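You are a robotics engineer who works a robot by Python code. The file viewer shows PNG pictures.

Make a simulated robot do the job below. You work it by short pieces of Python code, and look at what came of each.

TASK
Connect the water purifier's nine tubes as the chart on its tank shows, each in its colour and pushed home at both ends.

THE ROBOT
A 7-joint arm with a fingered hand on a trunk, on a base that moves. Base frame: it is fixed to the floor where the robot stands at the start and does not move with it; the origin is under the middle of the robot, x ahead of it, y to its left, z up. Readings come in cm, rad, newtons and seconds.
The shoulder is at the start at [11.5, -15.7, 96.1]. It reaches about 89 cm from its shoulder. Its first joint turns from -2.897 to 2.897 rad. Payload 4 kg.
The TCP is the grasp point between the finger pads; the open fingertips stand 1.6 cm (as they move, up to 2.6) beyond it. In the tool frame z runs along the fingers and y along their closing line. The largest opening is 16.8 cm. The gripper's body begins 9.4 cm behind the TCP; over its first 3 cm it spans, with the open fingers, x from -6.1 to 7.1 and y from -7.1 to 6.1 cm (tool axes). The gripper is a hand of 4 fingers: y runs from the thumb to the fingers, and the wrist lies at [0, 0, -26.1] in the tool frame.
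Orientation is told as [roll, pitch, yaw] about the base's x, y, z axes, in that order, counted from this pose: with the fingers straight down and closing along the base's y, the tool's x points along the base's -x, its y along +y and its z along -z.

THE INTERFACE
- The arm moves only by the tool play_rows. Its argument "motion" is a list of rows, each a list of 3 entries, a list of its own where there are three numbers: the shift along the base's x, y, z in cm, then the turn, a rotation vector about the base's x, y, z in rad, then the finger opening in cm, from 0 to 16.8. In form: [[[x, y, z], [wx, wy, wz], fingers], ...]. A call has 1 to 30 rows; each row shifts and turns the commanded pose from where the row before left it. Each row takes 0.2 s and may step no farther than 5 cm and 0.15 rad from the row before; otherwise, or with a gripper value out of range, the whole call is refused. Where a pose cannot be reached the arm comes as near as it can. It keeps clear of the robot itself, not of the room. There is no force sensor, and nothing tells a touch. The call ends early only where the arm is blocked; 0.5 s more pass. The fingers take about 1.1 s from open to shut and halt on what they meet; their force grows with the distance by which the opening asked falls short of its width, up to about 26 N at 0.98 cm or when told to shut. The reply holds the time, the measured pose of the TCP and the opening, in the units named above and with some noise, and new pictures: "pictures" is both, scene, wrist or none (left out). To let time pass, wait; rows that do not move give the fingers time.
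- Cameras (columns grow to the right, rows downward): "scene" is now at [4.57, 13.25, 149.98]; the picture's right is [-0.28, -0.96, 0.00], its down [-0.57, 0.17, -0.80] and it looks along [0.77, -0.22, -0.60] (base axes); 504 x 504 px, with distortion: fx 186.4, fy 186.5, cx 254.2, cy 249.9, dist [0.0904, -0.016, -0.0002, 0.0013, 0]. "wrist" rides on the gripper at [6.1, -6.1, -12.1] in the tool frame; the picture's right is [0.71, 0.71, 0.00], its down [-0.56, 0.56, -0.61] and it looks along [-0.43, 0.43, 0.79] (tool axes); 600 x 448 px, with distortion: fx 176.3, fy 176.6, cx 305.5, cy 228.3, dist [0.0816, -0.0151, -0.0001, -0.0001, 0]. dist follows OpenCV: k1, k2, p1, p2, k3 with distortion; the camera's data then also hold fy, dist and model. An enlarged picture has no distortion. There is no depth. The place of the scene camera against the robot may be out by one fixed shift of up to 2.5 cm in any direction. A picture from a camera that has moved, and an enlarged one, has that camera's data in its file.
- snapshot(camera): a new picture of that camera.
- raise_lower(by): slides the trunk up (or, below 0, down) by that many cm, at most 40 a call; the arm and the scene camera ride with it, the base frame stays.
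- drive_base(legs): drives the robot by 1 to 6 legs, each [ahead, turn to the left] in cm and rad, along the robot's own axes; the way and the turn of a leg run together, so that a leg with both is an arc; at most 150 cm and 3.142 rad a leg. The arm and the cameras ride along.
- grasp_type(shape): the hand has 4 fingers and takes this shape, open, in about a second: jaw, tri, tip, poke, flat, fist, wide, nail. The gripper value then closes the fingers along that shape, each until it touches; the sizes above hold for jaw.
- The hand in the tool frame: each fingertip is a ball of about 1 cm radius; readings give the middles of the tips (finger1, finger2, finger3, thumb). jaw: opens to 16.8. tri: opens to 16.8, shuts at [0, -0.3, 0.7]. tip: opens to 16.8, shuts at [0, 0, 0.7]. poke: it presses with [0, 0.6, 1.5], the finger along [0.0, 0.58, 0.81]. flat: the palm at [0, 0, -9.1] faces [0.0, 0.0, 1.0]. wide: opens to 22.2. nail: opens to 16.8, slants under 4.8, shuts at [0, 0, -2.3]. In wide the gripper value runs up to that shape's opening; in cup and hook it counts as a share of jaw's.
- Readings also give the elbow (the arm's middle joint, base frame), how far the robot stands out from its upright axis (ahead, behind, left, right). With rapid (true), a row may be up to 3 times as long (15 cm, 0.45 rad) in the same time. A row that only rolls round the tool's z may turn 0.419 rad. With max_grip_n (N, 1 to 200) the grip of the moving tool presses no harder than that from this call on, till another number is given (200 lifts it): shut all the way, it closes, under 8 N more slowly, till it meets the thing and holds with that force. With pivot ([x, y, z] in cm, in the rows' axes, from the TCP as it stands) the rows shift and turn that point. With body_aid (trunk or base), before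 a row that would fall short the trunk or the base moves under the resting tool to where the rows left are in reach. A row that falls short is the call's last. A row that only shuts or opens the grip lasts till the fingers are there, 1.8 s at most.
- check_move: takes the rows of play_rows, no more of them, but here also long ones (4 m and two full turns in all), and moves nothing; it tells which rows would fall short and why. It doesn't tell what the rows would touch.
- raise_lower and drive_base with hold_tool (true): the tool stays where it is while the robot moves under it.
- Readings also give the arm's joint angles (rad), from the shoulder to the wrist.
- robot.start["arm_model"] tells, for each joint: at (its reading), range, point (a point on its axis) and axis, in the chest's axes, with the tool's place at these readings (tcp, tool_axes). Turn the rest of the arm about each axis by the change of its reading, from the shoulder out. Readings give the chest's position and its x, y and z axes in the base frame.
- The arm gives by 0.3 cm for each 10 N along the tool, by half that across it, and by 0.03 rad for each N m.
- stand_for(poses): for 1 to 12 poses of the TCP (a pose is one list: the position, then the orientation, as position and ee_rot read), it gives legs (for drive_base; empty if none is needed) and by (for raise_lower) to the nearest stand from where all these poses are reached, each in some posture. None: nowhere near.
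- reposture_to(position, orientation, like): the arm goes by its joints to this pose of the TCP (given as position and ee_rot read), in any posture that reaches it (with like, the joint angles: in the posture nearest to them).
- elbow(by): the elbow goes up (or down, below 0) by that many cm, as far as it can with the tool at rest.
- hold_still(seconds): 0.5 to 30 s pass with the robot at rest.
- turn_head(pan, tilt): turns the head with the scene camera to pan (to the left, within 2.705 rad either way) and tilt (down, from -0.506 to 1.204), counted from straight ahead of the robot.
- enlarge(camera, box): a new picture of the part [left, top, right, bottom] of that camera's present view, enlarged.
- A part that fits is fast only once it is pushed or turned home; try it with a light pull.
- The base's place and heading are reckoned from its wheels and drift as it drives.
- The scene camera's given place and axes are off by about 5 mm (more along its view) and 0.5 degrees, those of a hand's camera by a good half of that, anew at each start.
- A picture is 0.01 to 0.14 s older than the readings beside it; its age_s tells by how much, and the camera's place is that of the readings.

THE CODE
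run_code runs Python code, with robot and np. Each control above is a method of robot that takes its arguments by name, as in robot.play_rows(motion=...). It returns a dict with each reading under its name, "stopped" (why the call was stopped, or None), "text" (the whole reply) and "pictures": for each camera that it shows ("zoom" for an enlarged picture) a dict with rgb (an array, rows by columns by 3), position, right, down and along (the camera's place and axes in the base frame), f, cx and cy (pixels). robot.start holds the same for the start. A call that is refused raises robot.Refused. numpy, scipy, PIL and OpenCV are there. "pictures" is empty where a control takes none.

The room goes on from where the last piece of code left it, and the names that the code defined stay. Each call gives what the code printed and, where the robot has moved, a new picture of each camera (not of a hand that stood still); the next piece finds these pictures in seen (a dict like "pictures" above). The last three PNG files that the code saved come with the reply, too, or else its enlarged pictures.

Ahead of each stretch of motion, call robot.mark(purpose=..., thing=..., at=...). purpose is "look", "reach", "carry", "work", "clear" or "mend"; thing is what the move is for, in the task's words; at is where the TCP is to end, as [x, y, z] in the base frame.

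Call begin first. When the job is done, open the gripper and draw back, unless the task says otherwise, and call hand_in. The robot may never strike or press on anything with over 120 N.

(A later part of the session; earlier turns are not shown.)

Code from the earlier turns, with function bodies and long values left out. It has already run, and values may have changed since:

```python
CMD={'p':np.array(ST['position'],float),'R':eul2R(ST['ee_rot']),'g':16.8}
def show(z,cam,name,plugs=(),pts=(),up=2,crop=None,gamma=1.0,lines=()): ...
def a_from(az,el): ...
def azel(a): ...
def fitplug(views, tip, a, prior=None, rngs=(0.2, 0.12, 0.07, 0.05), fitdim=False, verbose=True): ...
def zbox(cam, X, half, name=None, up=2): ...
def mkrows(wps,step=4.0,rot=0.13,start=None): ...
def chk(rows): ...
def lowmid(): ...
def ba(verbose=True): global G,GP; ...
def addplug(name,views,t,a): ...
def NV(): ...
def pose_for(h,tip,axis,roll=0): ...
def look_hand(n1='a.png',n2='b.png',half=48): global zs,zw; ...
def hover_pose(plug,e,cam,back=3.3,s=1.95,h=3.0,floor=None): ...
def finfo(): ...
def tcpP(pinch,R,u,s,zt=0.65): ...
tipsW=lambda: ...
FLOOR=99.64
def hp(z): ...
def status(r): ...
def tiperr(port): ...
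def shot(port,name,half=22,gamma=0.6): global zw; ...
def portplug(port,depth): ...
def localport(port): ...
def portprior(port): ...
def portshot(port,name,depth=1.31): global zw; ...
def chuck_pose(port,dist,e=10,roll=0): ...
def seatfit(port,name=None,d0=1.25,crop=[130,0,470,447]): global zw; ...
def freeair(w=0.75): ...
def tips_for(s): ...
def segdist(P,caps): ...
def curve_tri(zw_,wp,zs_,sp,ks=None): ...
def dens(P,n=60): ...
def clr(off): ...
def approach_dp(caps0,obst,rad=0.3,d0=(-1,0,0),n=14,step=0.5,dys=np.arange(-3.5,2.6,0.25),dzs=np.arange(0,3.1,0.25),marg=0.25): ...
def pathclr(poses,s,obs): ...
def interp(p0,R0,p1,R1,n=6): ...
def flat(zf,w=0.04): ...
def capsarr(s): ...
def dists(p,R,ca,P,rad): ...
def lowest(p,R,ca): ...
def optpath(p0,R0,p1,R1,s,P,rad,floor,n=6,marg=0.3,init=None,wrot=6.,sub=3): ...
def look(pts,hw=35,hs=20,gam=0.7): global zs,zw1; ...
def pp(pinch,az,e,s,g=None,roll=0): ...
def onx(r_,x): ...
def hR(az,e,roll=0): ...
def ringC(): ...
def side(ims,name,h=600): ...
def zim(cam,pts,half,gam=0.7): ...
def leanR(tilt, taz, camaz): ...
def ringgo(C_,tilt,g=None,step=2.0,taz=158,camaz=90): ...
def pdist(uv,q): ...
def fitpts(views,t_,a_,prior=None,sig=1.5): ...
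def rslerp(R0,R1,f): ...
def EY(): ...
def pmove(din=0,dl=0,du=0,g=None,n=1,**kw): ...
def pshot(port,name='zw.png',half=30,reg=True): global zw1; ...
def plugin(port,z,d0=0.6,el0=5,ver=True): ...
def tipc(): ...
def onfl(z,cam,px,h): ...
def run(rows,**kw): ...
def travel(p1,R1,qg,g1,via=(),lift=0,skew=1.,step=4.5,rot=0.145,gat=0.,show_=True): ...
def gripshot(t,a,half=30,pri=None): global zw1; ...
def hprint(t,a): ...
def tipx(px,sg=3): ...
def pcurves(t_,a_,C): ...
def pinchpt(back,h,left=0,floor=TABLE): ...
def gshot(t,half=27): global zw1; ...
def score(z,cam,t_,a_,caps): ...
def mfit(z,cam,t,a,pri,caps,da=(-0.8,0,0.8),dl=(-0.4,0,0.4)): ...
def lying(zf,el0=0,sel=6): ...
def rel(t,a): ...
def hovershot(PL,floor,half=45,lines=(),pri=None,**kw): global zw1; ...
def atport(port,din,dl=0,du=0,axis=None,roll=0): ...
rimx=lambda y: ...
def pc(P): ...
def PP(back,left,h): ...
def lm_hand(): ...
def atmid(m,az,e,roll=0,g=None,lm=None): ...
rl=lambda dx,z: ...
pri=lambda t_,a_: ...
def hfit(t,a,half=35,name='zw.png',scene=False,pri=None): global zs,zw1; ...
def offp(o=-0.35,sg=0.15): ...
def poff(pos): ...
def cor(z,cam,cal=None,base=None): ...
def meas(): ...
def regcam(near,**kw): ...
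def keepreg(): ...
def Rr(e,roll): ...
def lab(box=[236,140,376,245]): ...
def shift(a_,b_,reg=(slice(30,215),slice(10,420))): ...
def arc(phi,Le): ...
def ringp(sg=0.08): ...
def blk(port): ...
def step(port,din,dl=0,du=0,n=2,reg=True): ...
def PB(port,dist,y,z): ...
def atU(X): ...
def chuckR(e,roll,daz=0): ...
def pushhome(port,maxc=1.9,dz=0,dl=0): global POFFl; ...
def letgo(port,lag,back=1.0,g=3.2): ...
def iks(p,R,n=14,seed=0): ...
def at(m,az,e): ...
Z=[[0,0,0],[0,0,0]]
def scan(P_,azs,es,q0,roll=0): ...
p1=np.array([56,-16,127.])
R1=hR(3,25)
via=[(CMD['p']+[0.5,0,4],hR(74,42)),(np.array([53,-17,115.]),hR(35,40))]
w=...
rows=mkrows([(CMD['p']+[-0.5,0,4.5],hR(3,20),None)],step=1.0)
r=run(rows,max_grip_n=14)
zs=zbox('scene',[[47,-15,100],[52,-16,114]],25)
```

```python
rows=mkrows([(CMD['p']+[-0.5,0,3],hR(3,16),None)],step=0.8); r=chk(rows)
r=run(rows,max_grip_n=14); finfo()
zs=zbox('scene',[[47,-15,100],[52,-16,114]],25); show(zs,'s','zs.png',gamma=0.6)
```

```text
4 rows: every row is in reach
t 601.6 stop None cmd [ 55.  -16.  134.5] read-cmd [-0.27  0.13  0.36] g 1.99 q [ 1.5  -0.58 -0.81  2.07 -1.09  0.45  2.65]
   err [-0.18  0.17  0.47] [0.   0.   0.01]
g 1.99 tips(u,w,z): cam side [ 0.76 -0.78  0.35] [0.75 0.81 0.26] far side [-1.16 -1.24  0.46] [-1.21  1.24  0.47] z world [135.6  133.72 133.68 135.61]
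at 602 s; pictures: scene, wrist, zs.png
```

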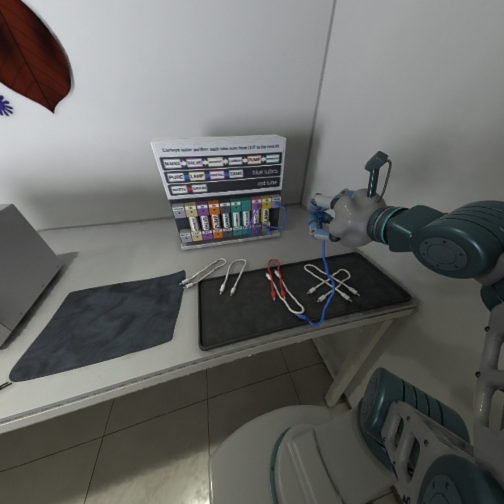

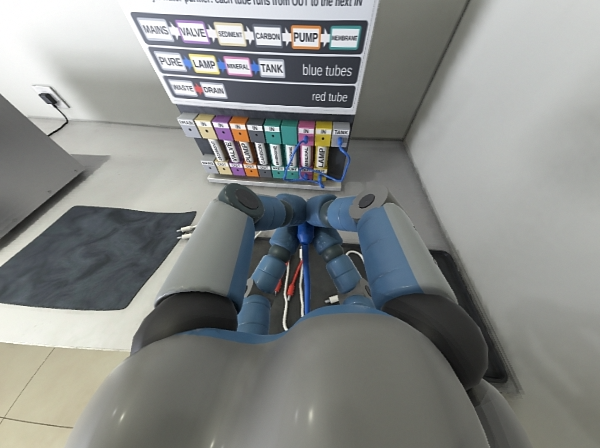

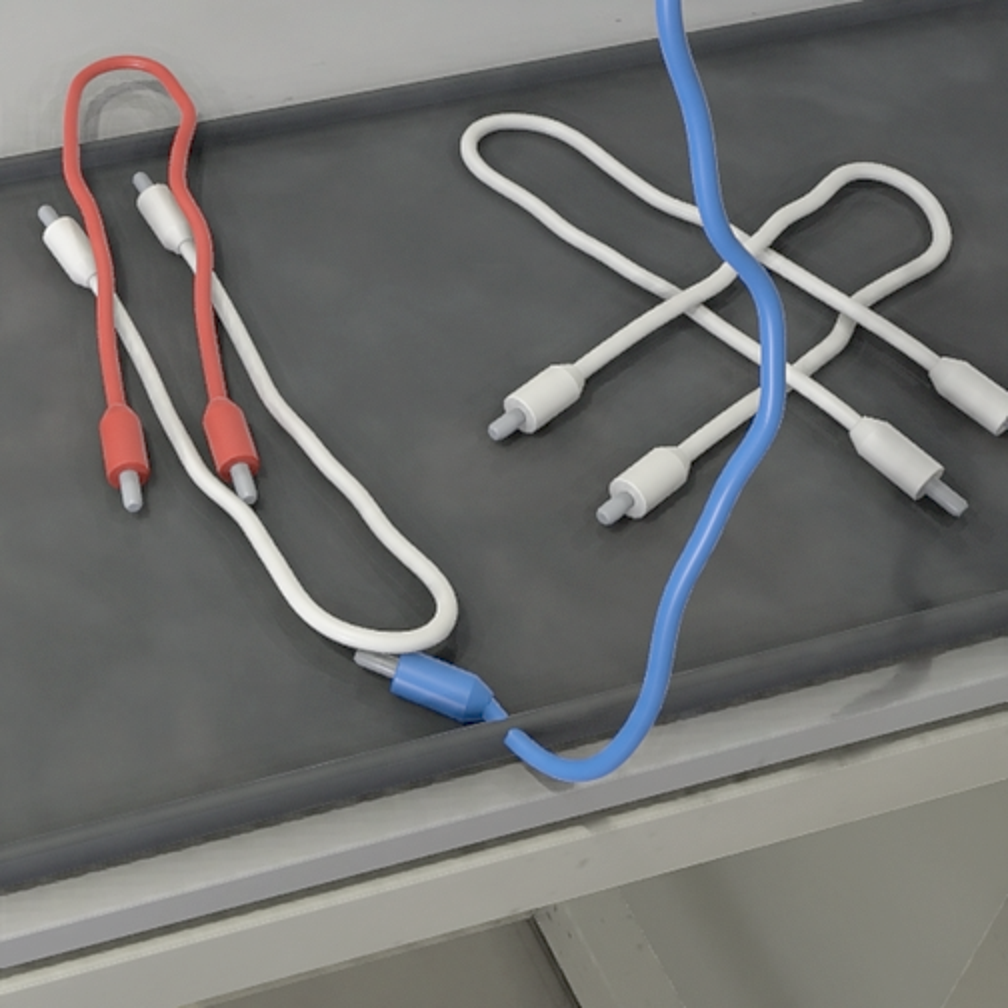

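```python
rows=mkrows([(CMD['p']+[-0.5,0,1.6],hR(3,14),None)],step=0.45); r=chk(rows)
r=run(rows+[Z+[0.7]]*2,max_grip_n=14); finfo()
zs=zbox('scene',[[47,-15,100],[52,-16,114]],25); show(zs,'s','zs.png',gamma=0.6)
gshot(lowmid(),40)
```

```text
4 rows: every row is in reach
t 602.9 stop None cmd [ 54.5 -16.  136.1] read-cmd [-0.01 -0.01  0.5 ] g 1.99 q [ 1.54 -0.6  -0.8   2.03 -1.1   0.42  2.66]
   err [-0.02  0.19  0.53] [-0.    0.    0.01]
g 1.99 tips(u,w,z): cam side [ 0.76 -0.78  0.35] [0.75 0.81 0.26] far side [-1.16 -1.24  0.46] [-1.21  1.24  0.47] z world [137.29 135.4  135.34 137.29]
at 603 s; pictures: scene, wrist, zs.png, zw.png
```

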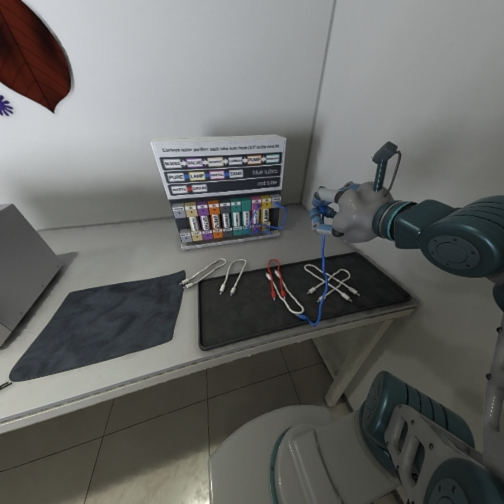

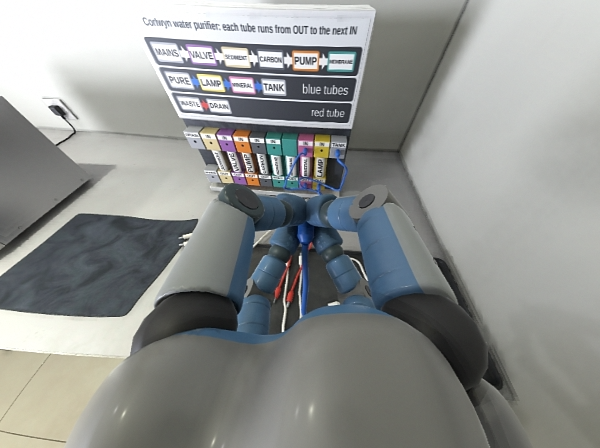

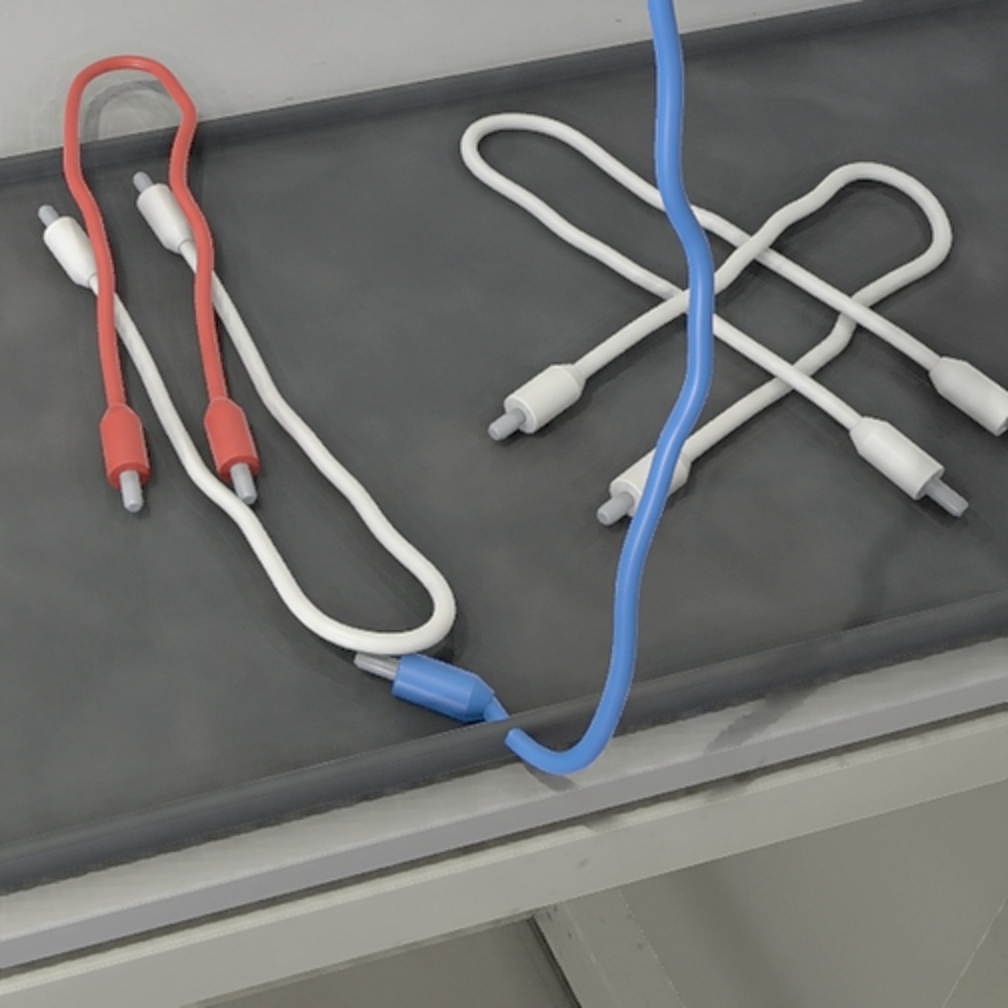

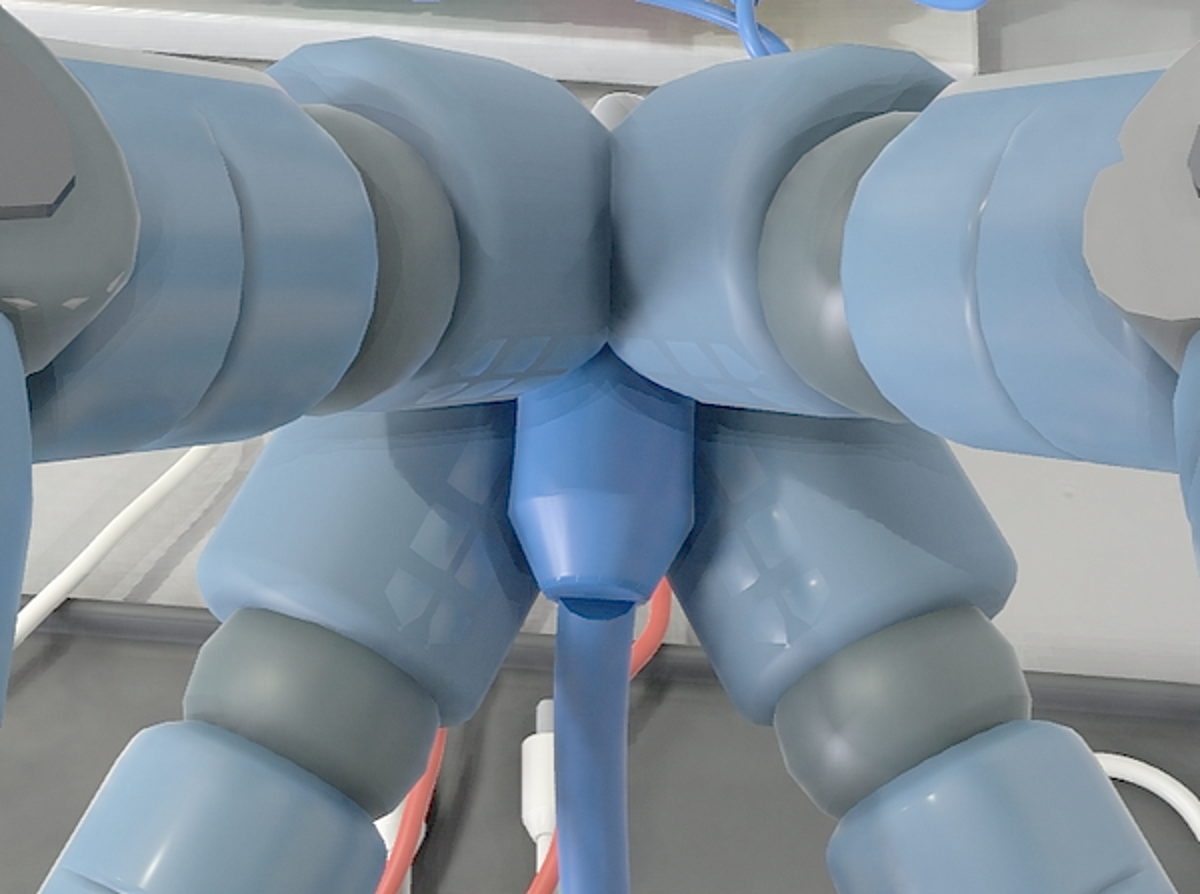

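```python
rows=mkrows([(CMD['p']+[-0.5,0,1.25],hR(3,13),None)],step=0.35); r=chk(rows)
r=run(rows+[Z+[0.7]]*2,max_grip_n=14); finfo()
zs=zbox('scene',[[47,-15,100],[48,-16,106]],14); show(zs,'s','zs.png',gamma=0.6)
gshot(lowmid(),40)
```

```text
4 rows: every row is in reach
t 604.5 stop None cmd [ 54.   -16.   137.35] read-cmd [0.03 0.25 0.45] g 1.99 q [ 1.57 -0.62 -0.79  2.   -1.11  0.4   2.68]
   err [-0.12  0.25  0.45] [-0. -0.  0.]
g 1.99 tips(u,w,z): cam side [ 0.76 -0.78  0.35] [0.75 0.81 0.26] far side [-1.16 -1.24  0.46] [-1.25  1.27  0.54] z world [138.47 136.57 136.46 138.48]
at 605 s; pictures: scene, wrist, zs.png, zw.png
```

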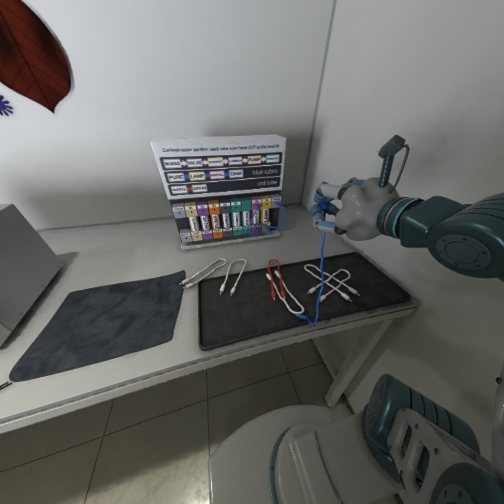

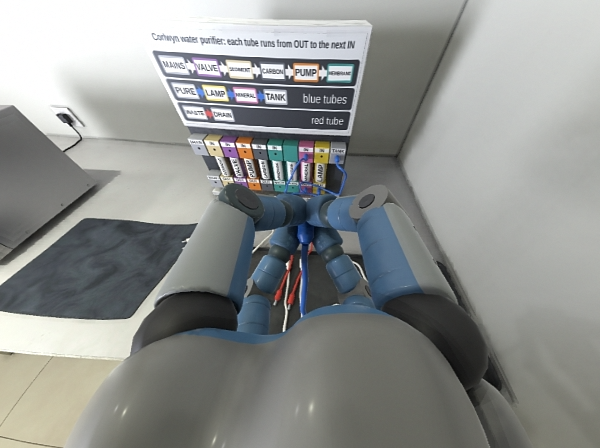

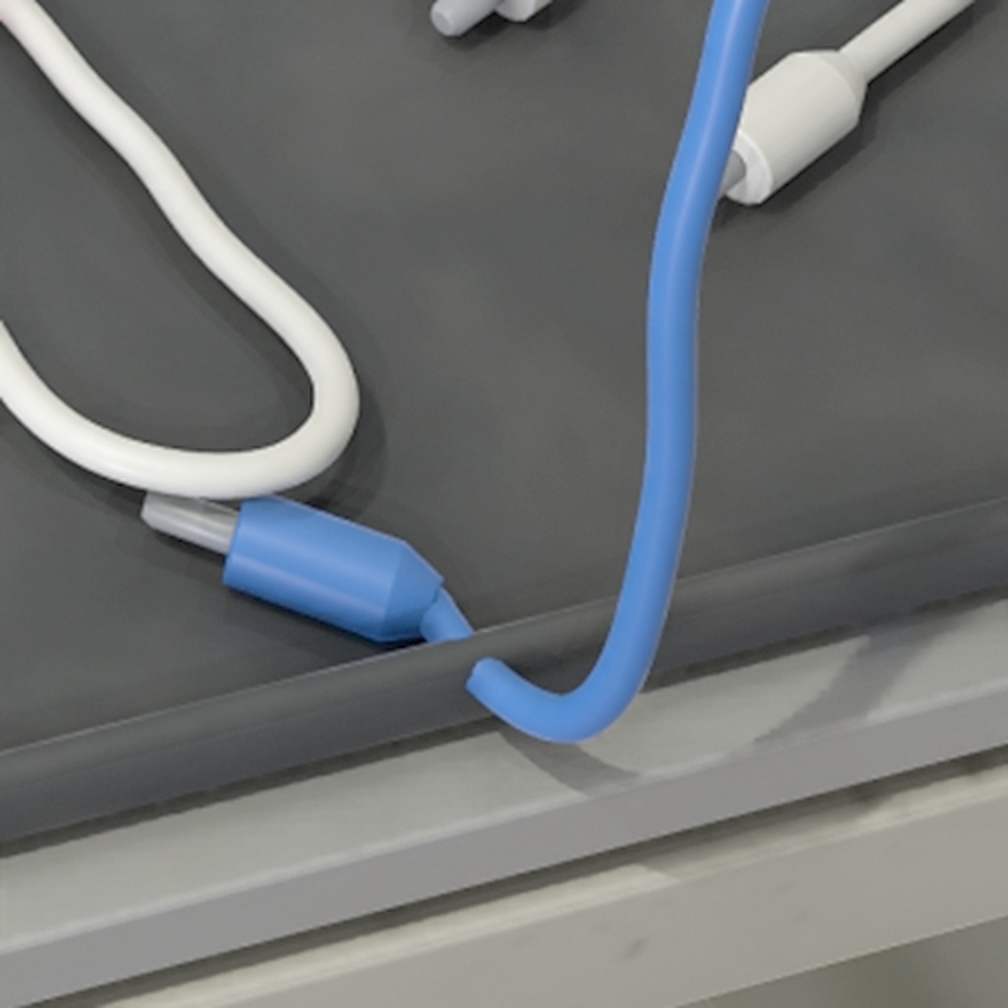

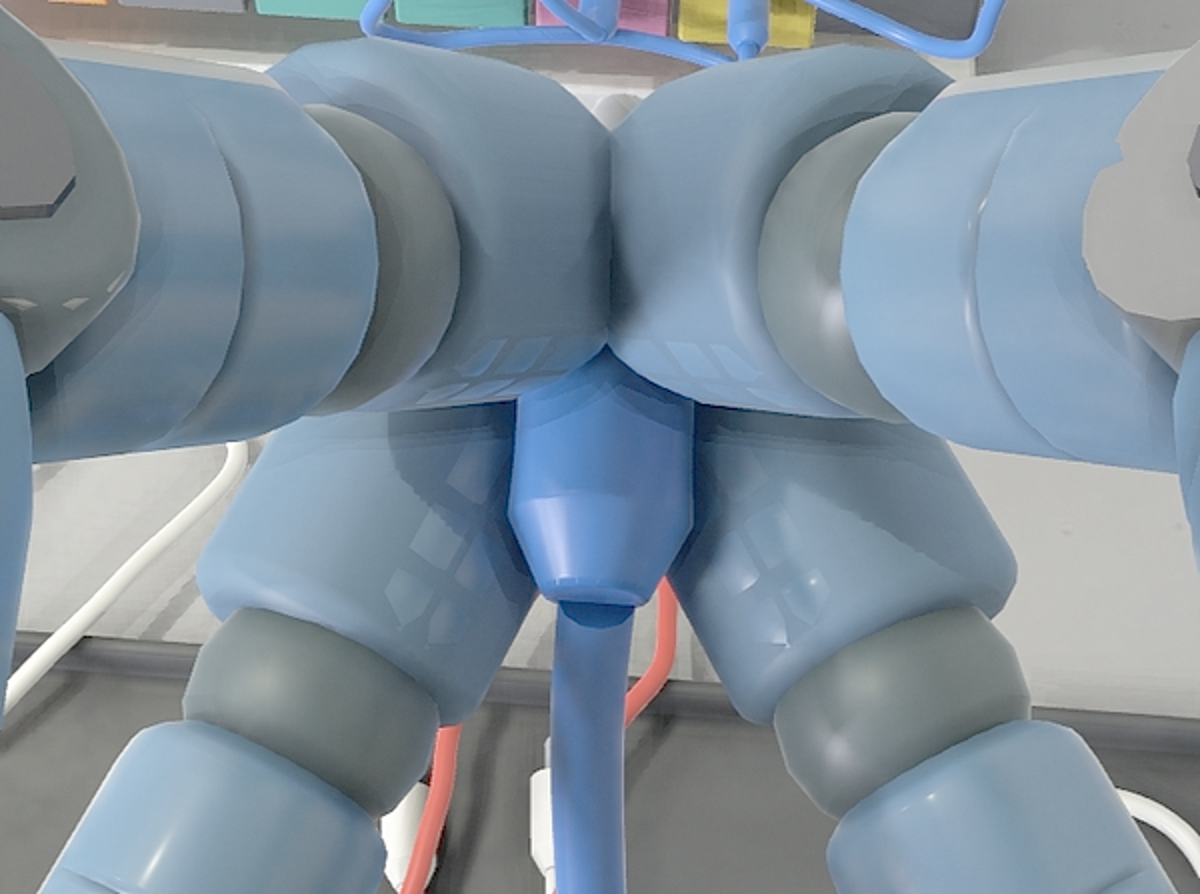

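```python
rows=mkrows([(CMD['p']+[-0.3,0,0.68],None,None)],step=0.25)
r=run(rows+[Z+[0.7]]*4,max_grip_n=14); finfo()
zs=zbox('scene',[[47,-15,100],[48,-16,106]],14); show(zs,'s','zs.png',gamma=0.6)
gshot(lowmid(),40)
```

```text
t 606.0 stop None cmd [ 53.7  -16.   138.03] read-cmd [-0.14  0.06  0.59] g 1.99 q [ 1.6  -0.65 -0.77  1.96 -1.12  0.41  2.71]
   err [-0.2   0.39  0.45] [-0. -0.  0.]
g 1.99 tips(u,w,z): cam side [ 0.69 -0.71  0.33] [0.75 0.81 0.26] far side [-1.16 -1.24  0.46] [-1.27  1.29  0.59] z world [139.08 137.25 137.11 139.15]
at 607 s; pictures: scene, wrist, zs.png, zw.png
```

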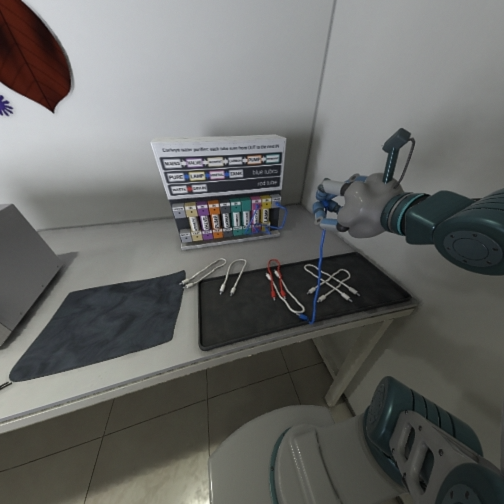

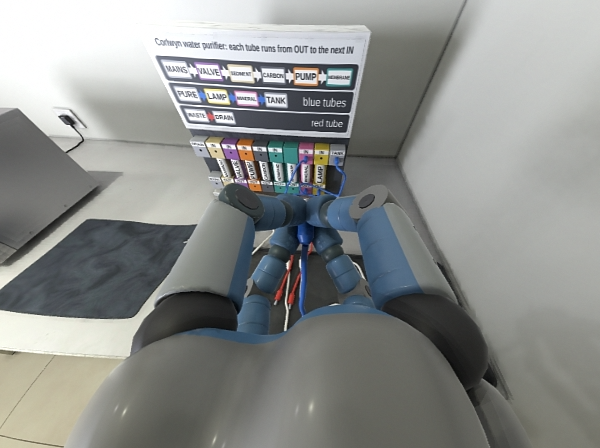

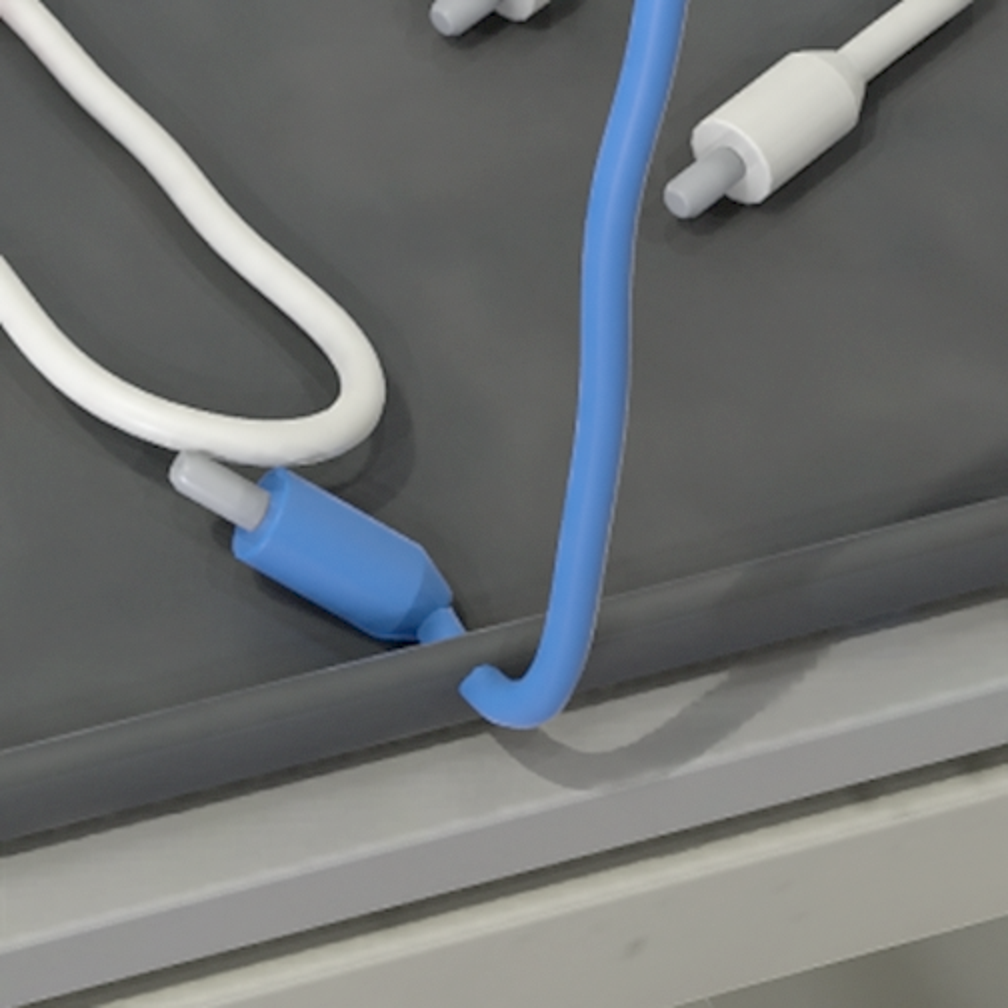

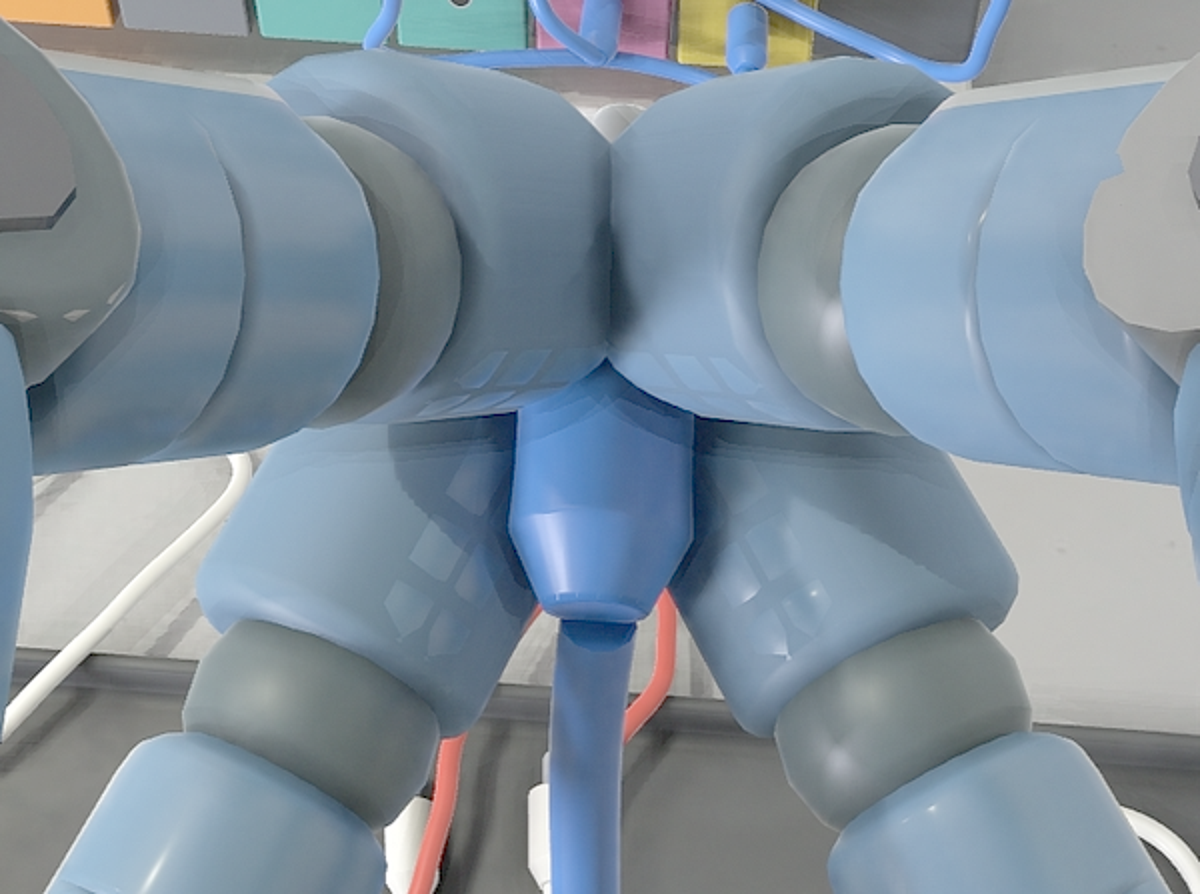

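```python
rows=mkrows([(CMD['p']+[-0.3,0,0.68],None,None)],step=0.25)
r=run(rows+[Z+[0.7]]*4,max_grip_n=14); finfo()
zs=zbox('scene',[[47,-15,100],[48,-16,106]],14); show(zs,'s','zs.png',gamma=0.6)
gshot(lowmid(),40)
```

```text
t 608.2 stop None cmd [ 53.4  -16.   138.71] read-cmd [-0.06  0.12  0.41] g 1.96 q [ 1.62 -0.66 -0.76  1.92 -1.13  0.42  2.73]
   err [-0.09  0.16  0.5 ] [-0. -0.  0.]
g 1.96 tips(u,w,z): cam side [ 0.69 -0.71  0.33] [0.75 0.81 0.26] far side [-1.16 -1.17  0.67] [-1.27  1.29  0.59] z world [139.81 137.93 137.84 139.88]
at 608 s; pictures: scene, wrist, zs.png, zw.png
```

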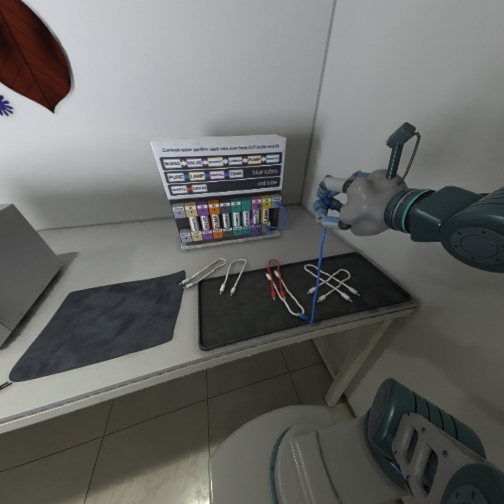

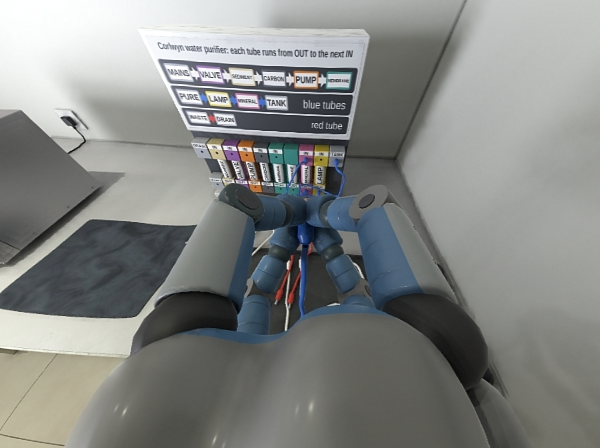

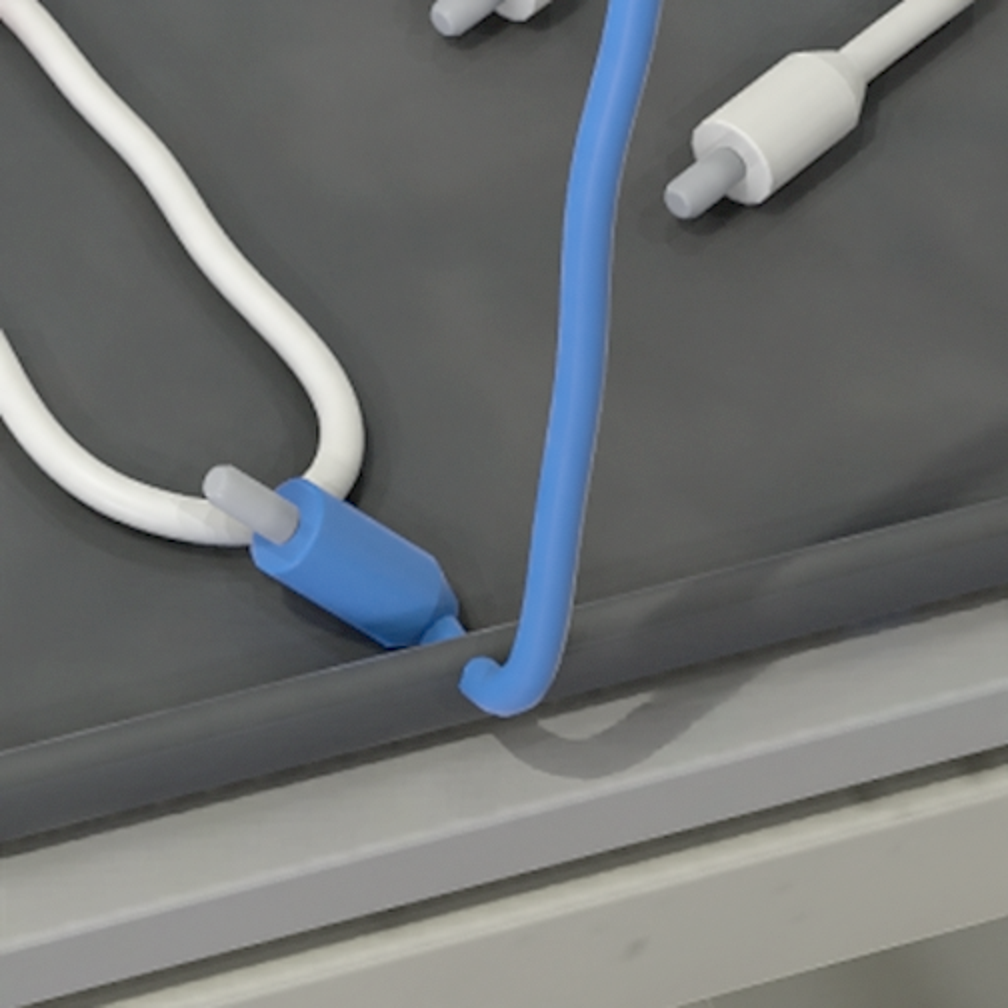

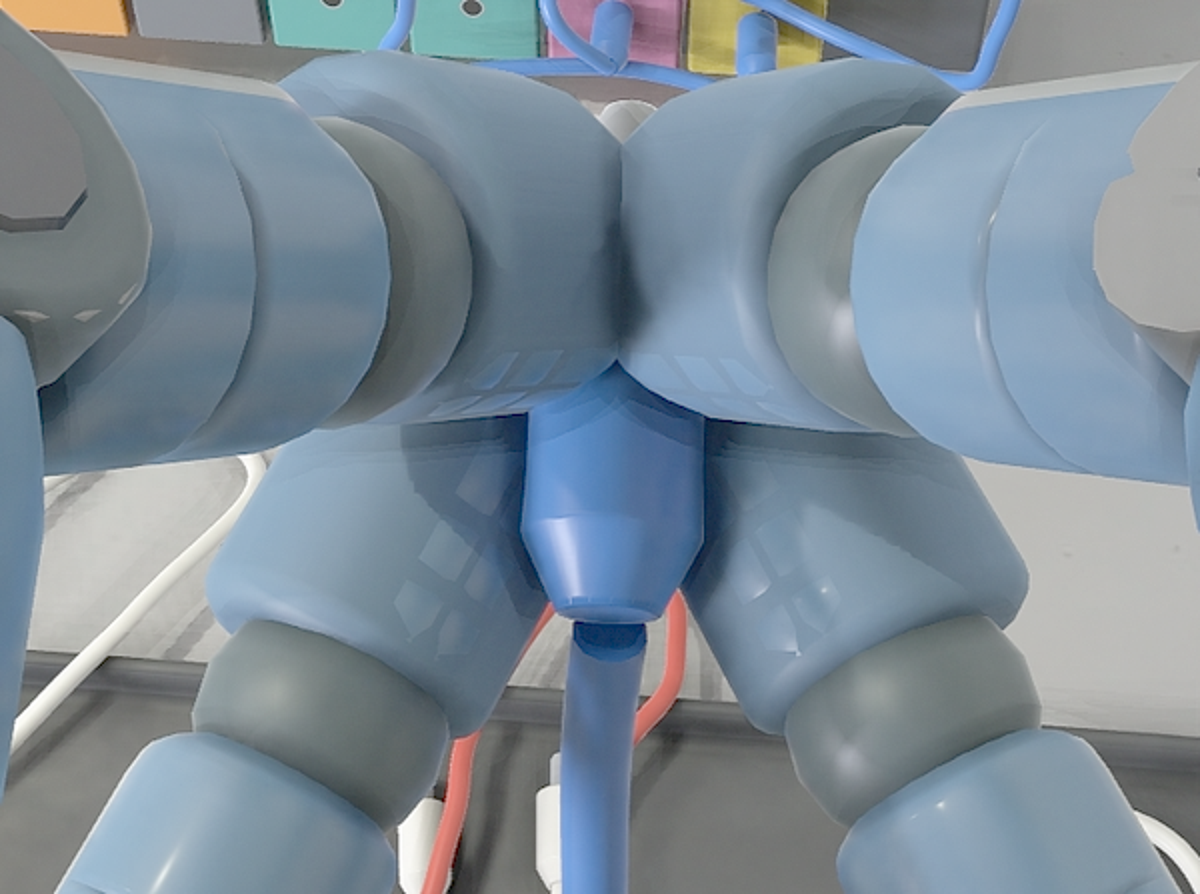

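```python
rows=mkrows([(CMD['p']+[-0.3,0,0.68],None,None)],step=0.25)
r=run(rows+[Z+[0.7]]*4,max_grip_n=20); finfo()
zs=zbox('scene',[[47,-15,100],[48,-16,106]],14); show(zs,'s','zs.png',gamma=0.6)
gshot(lowmid(),40)
```

```text
t 610.1 stop None cmd [ 53.1  -16.   139.39] read-cmd [-0.05  0.13  0.41] g 1.97 q [ 1.64 -0.68 -0.74  1.89 -1.15  0.43  2.75]
   err [-0.1   0.1   0.41] [ 0.   -0.    0.01]
g 1.97 tips(u,w,z): cam side [ 0.75 -0.81  0.25] [0.76 0.78 0.23] far side [-1.11 -1.12  0.51] [-1.27  1.29  0.59] z world [140.47 138.6  138.43 140.49]
at 610 s; pictures: scene, wrist, zs.png, zw.png
```

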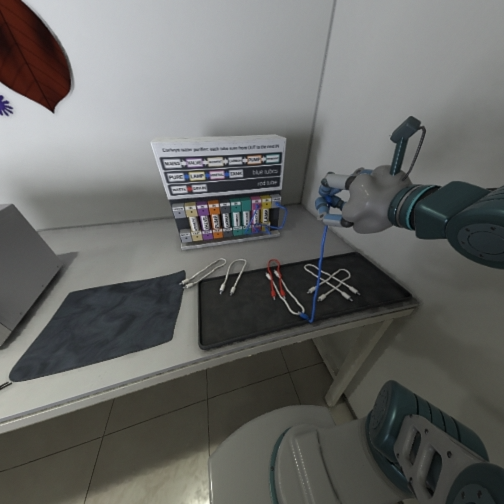

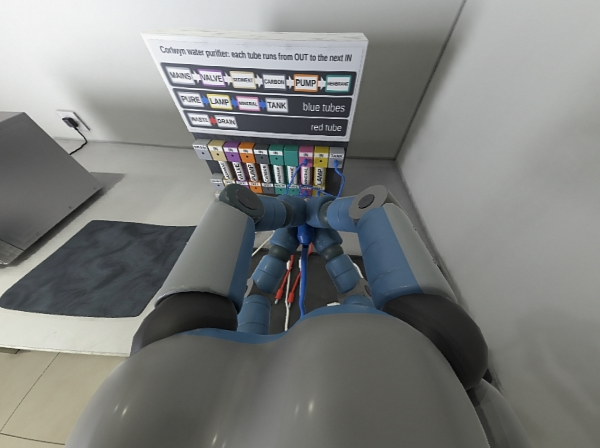

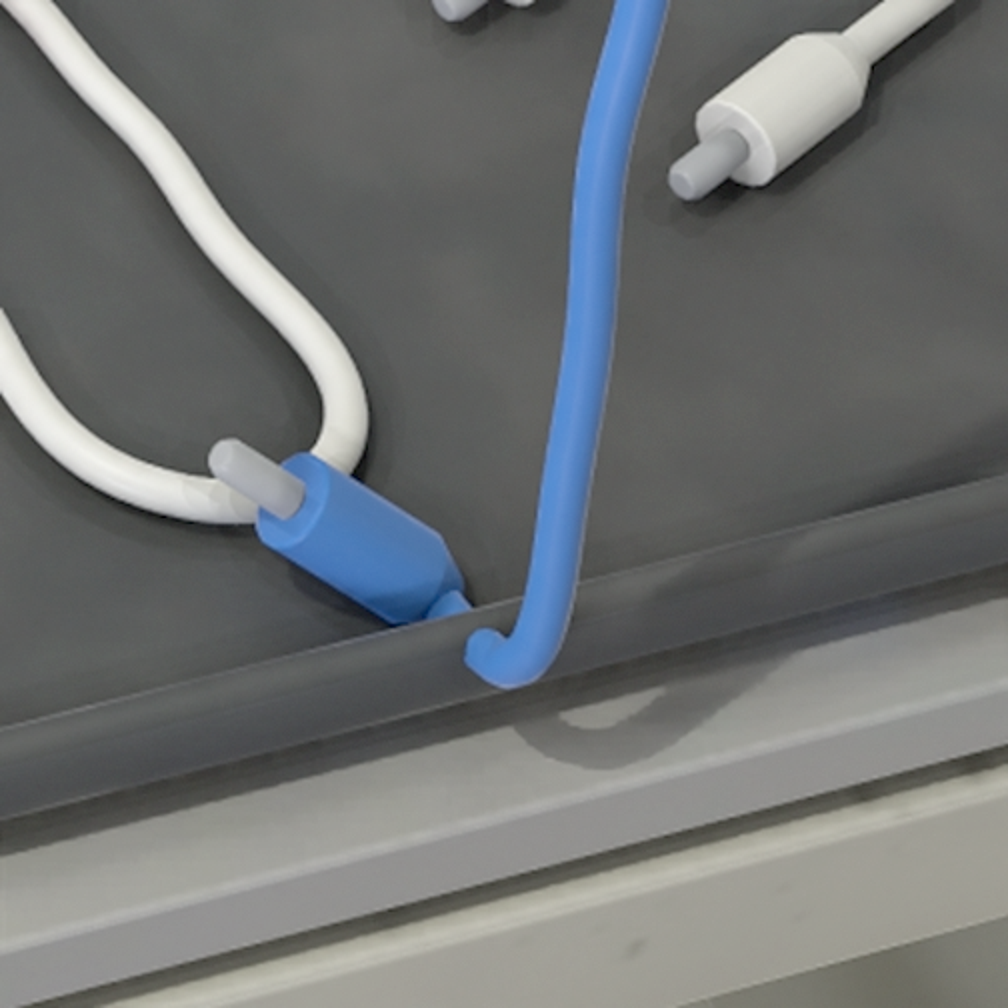

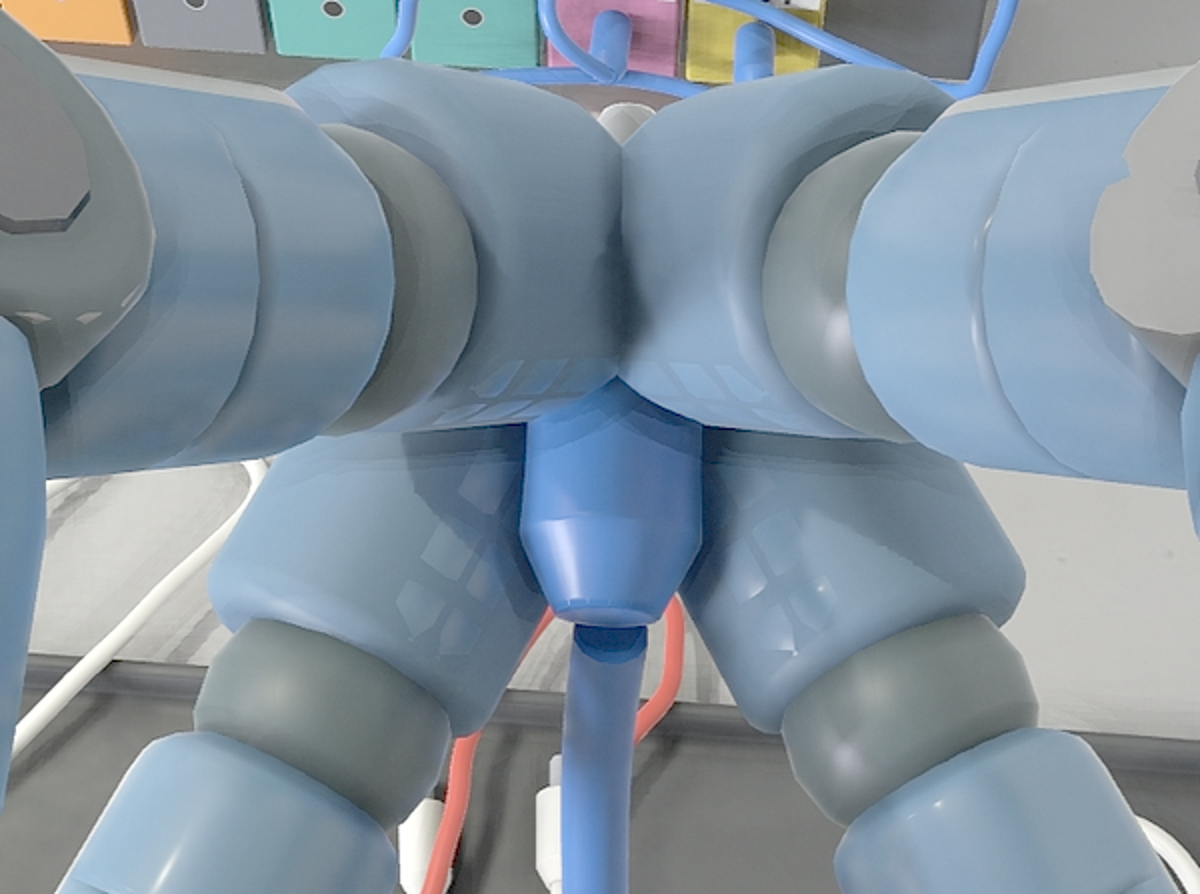

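```python
robot.mark(purpose='mend',thing='blue tube',at=(CMD['p']+[1.5,0,-4.5]).tolist())
rows=mkrows([(CMD['p']+[0.4,0,-0.9],None,None,0.25),(CMD['p']+[1.5,0,-4.5],hR(3,16),None,1.0)])
r=run(rows+[Z+[0.7]],max_grip_n=14); finfo()
zs=zbox('scene',[[47,-15,100],[48,-16,106]],14); show(zs,'s','zs.png',gamma=0.6)
zb=zbox('scene',[[47,-15,100.4]],7); show(zb,'s','a.png',gamma=0.45)
```

```text
t 612.4 stop None cmd [ 54.6  -16.   134.89] read-cmd [-0.07  0.22  0.65] g 1.96 q [ 1.52 -0.61 -0.81  2.05 -1.08  0.45  2.65]
   err [0.04 0.32 0.6 ] [ 0.   -0.    0.01]
g 1.96 tips(u,w,z): cam side [ 0.74 -0.74  0.29] [0.8  0.77 0.08] far side [-1.11 -1.12  0.51] [-1.17  1.2   0.59] z world [136.13 134.28 134.21 136.24]
at 613 s; pictures: scene, wrist, zs.png, a.png
```

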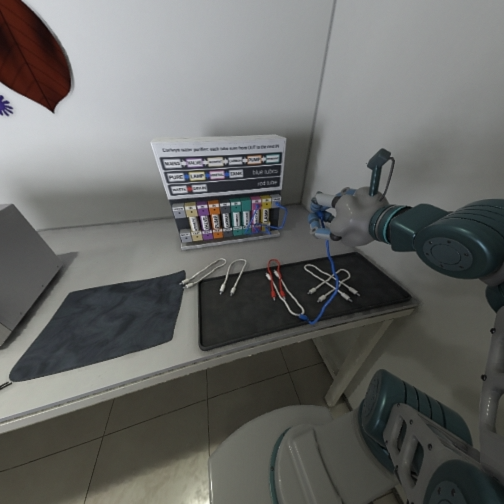

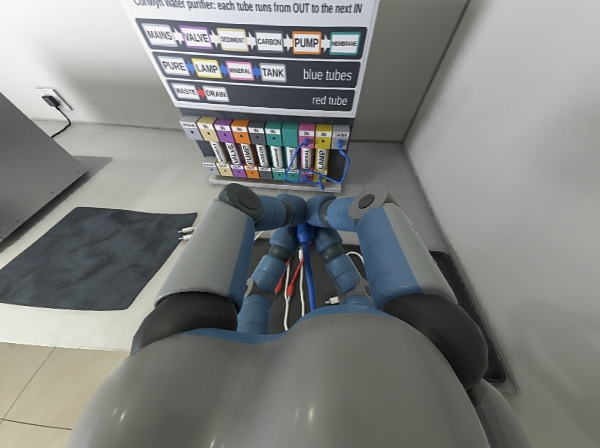

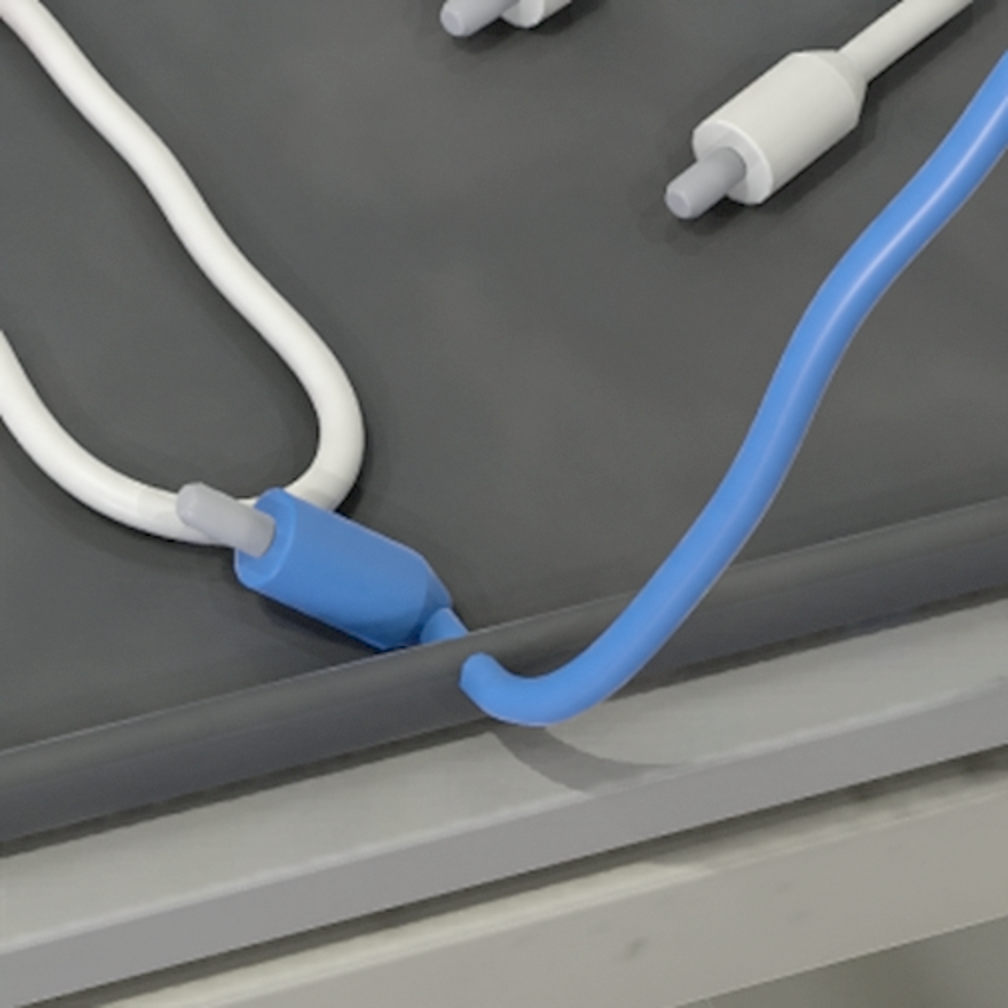

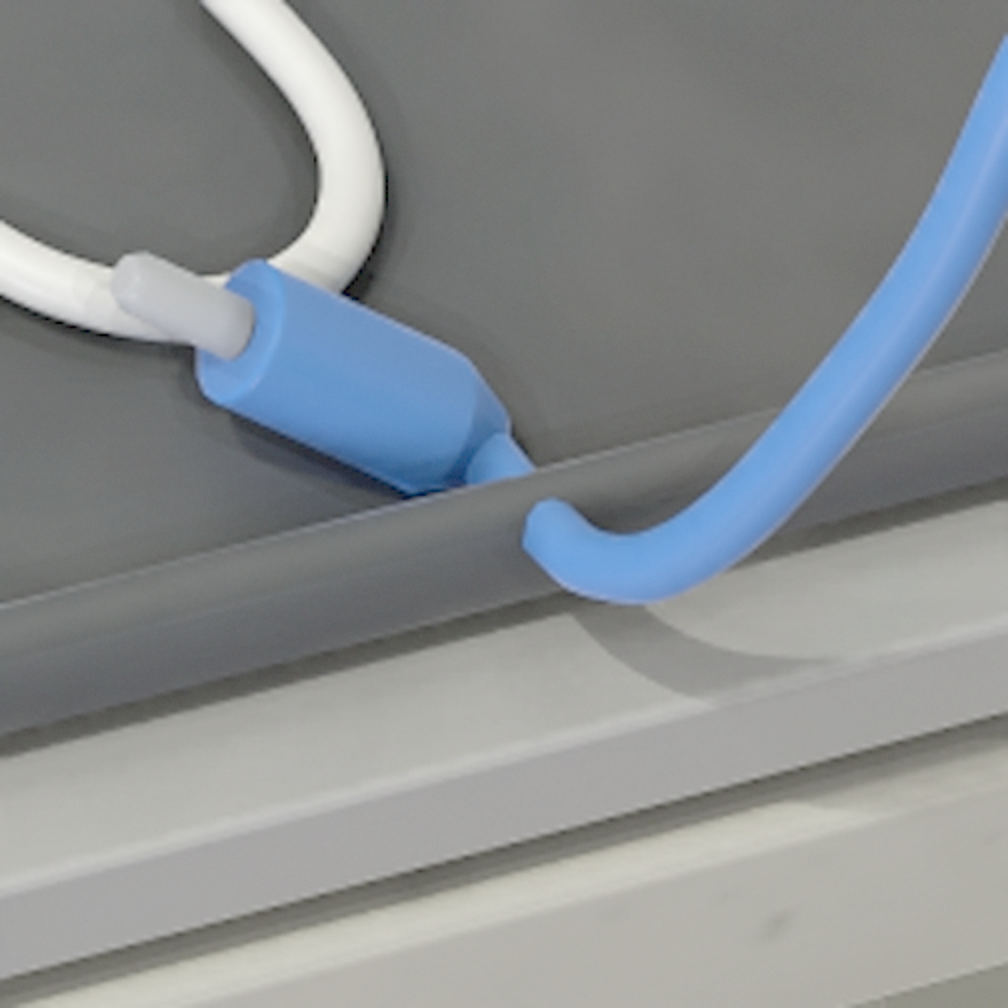

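```python
tl=onfl(zb,'s',[(490,455)],100.1)[0]; print('tail',tl)
best=None
for el in (15,25,35,45):
    for az_ in (20,30,40):
        a0=a_from(np.radians(az_),np.radians(el))
        t_,a_=fitplug([(zb,'s',())],tl+a0*4.11,a0,prior=lambda t_,a_:[((t_-a_*4.11)[2]-0.42*np.sqrt(1-a_[2]**2)-FLOOR-0.05)/0.08],rngs=(.3,.2,.1,.06),verbose=False)
        sc=score(zb,'s',t_,a_,())
        if best is None or sc>best[0]: best=(sc,t_,a_)
sc,tf,af=best; print(sc,tf,np.degrees(azel(af)),'tail',tf-af*4.11)
show(zb,'s','a.png',[(tf,af)],gamma=0.45)
zs=zbox('scene',[[47,-15,100],[60,-55,100],[70,-30,100]],10)
grid=[[[x,y,FLOOR] for y in np.linspace(-55,-15,9)] for x in (50,55,60,65)]+[[[x,y,FLOOR] for x in np.linspace(48,70,9)] for y in (-20,-30,-40,-50)]
show(zs,'s','zs.png',gamma=0.6,lines=grid)
```

```text
tail [ 47.86 -15.12 100.1 ]
23.087877592281366 [ 50.24 -13.46 103.09] [26.8  49.48] tail [ 47.85 -14.67  99.96]
at 613 s; pictures: a.png, zs.png
```

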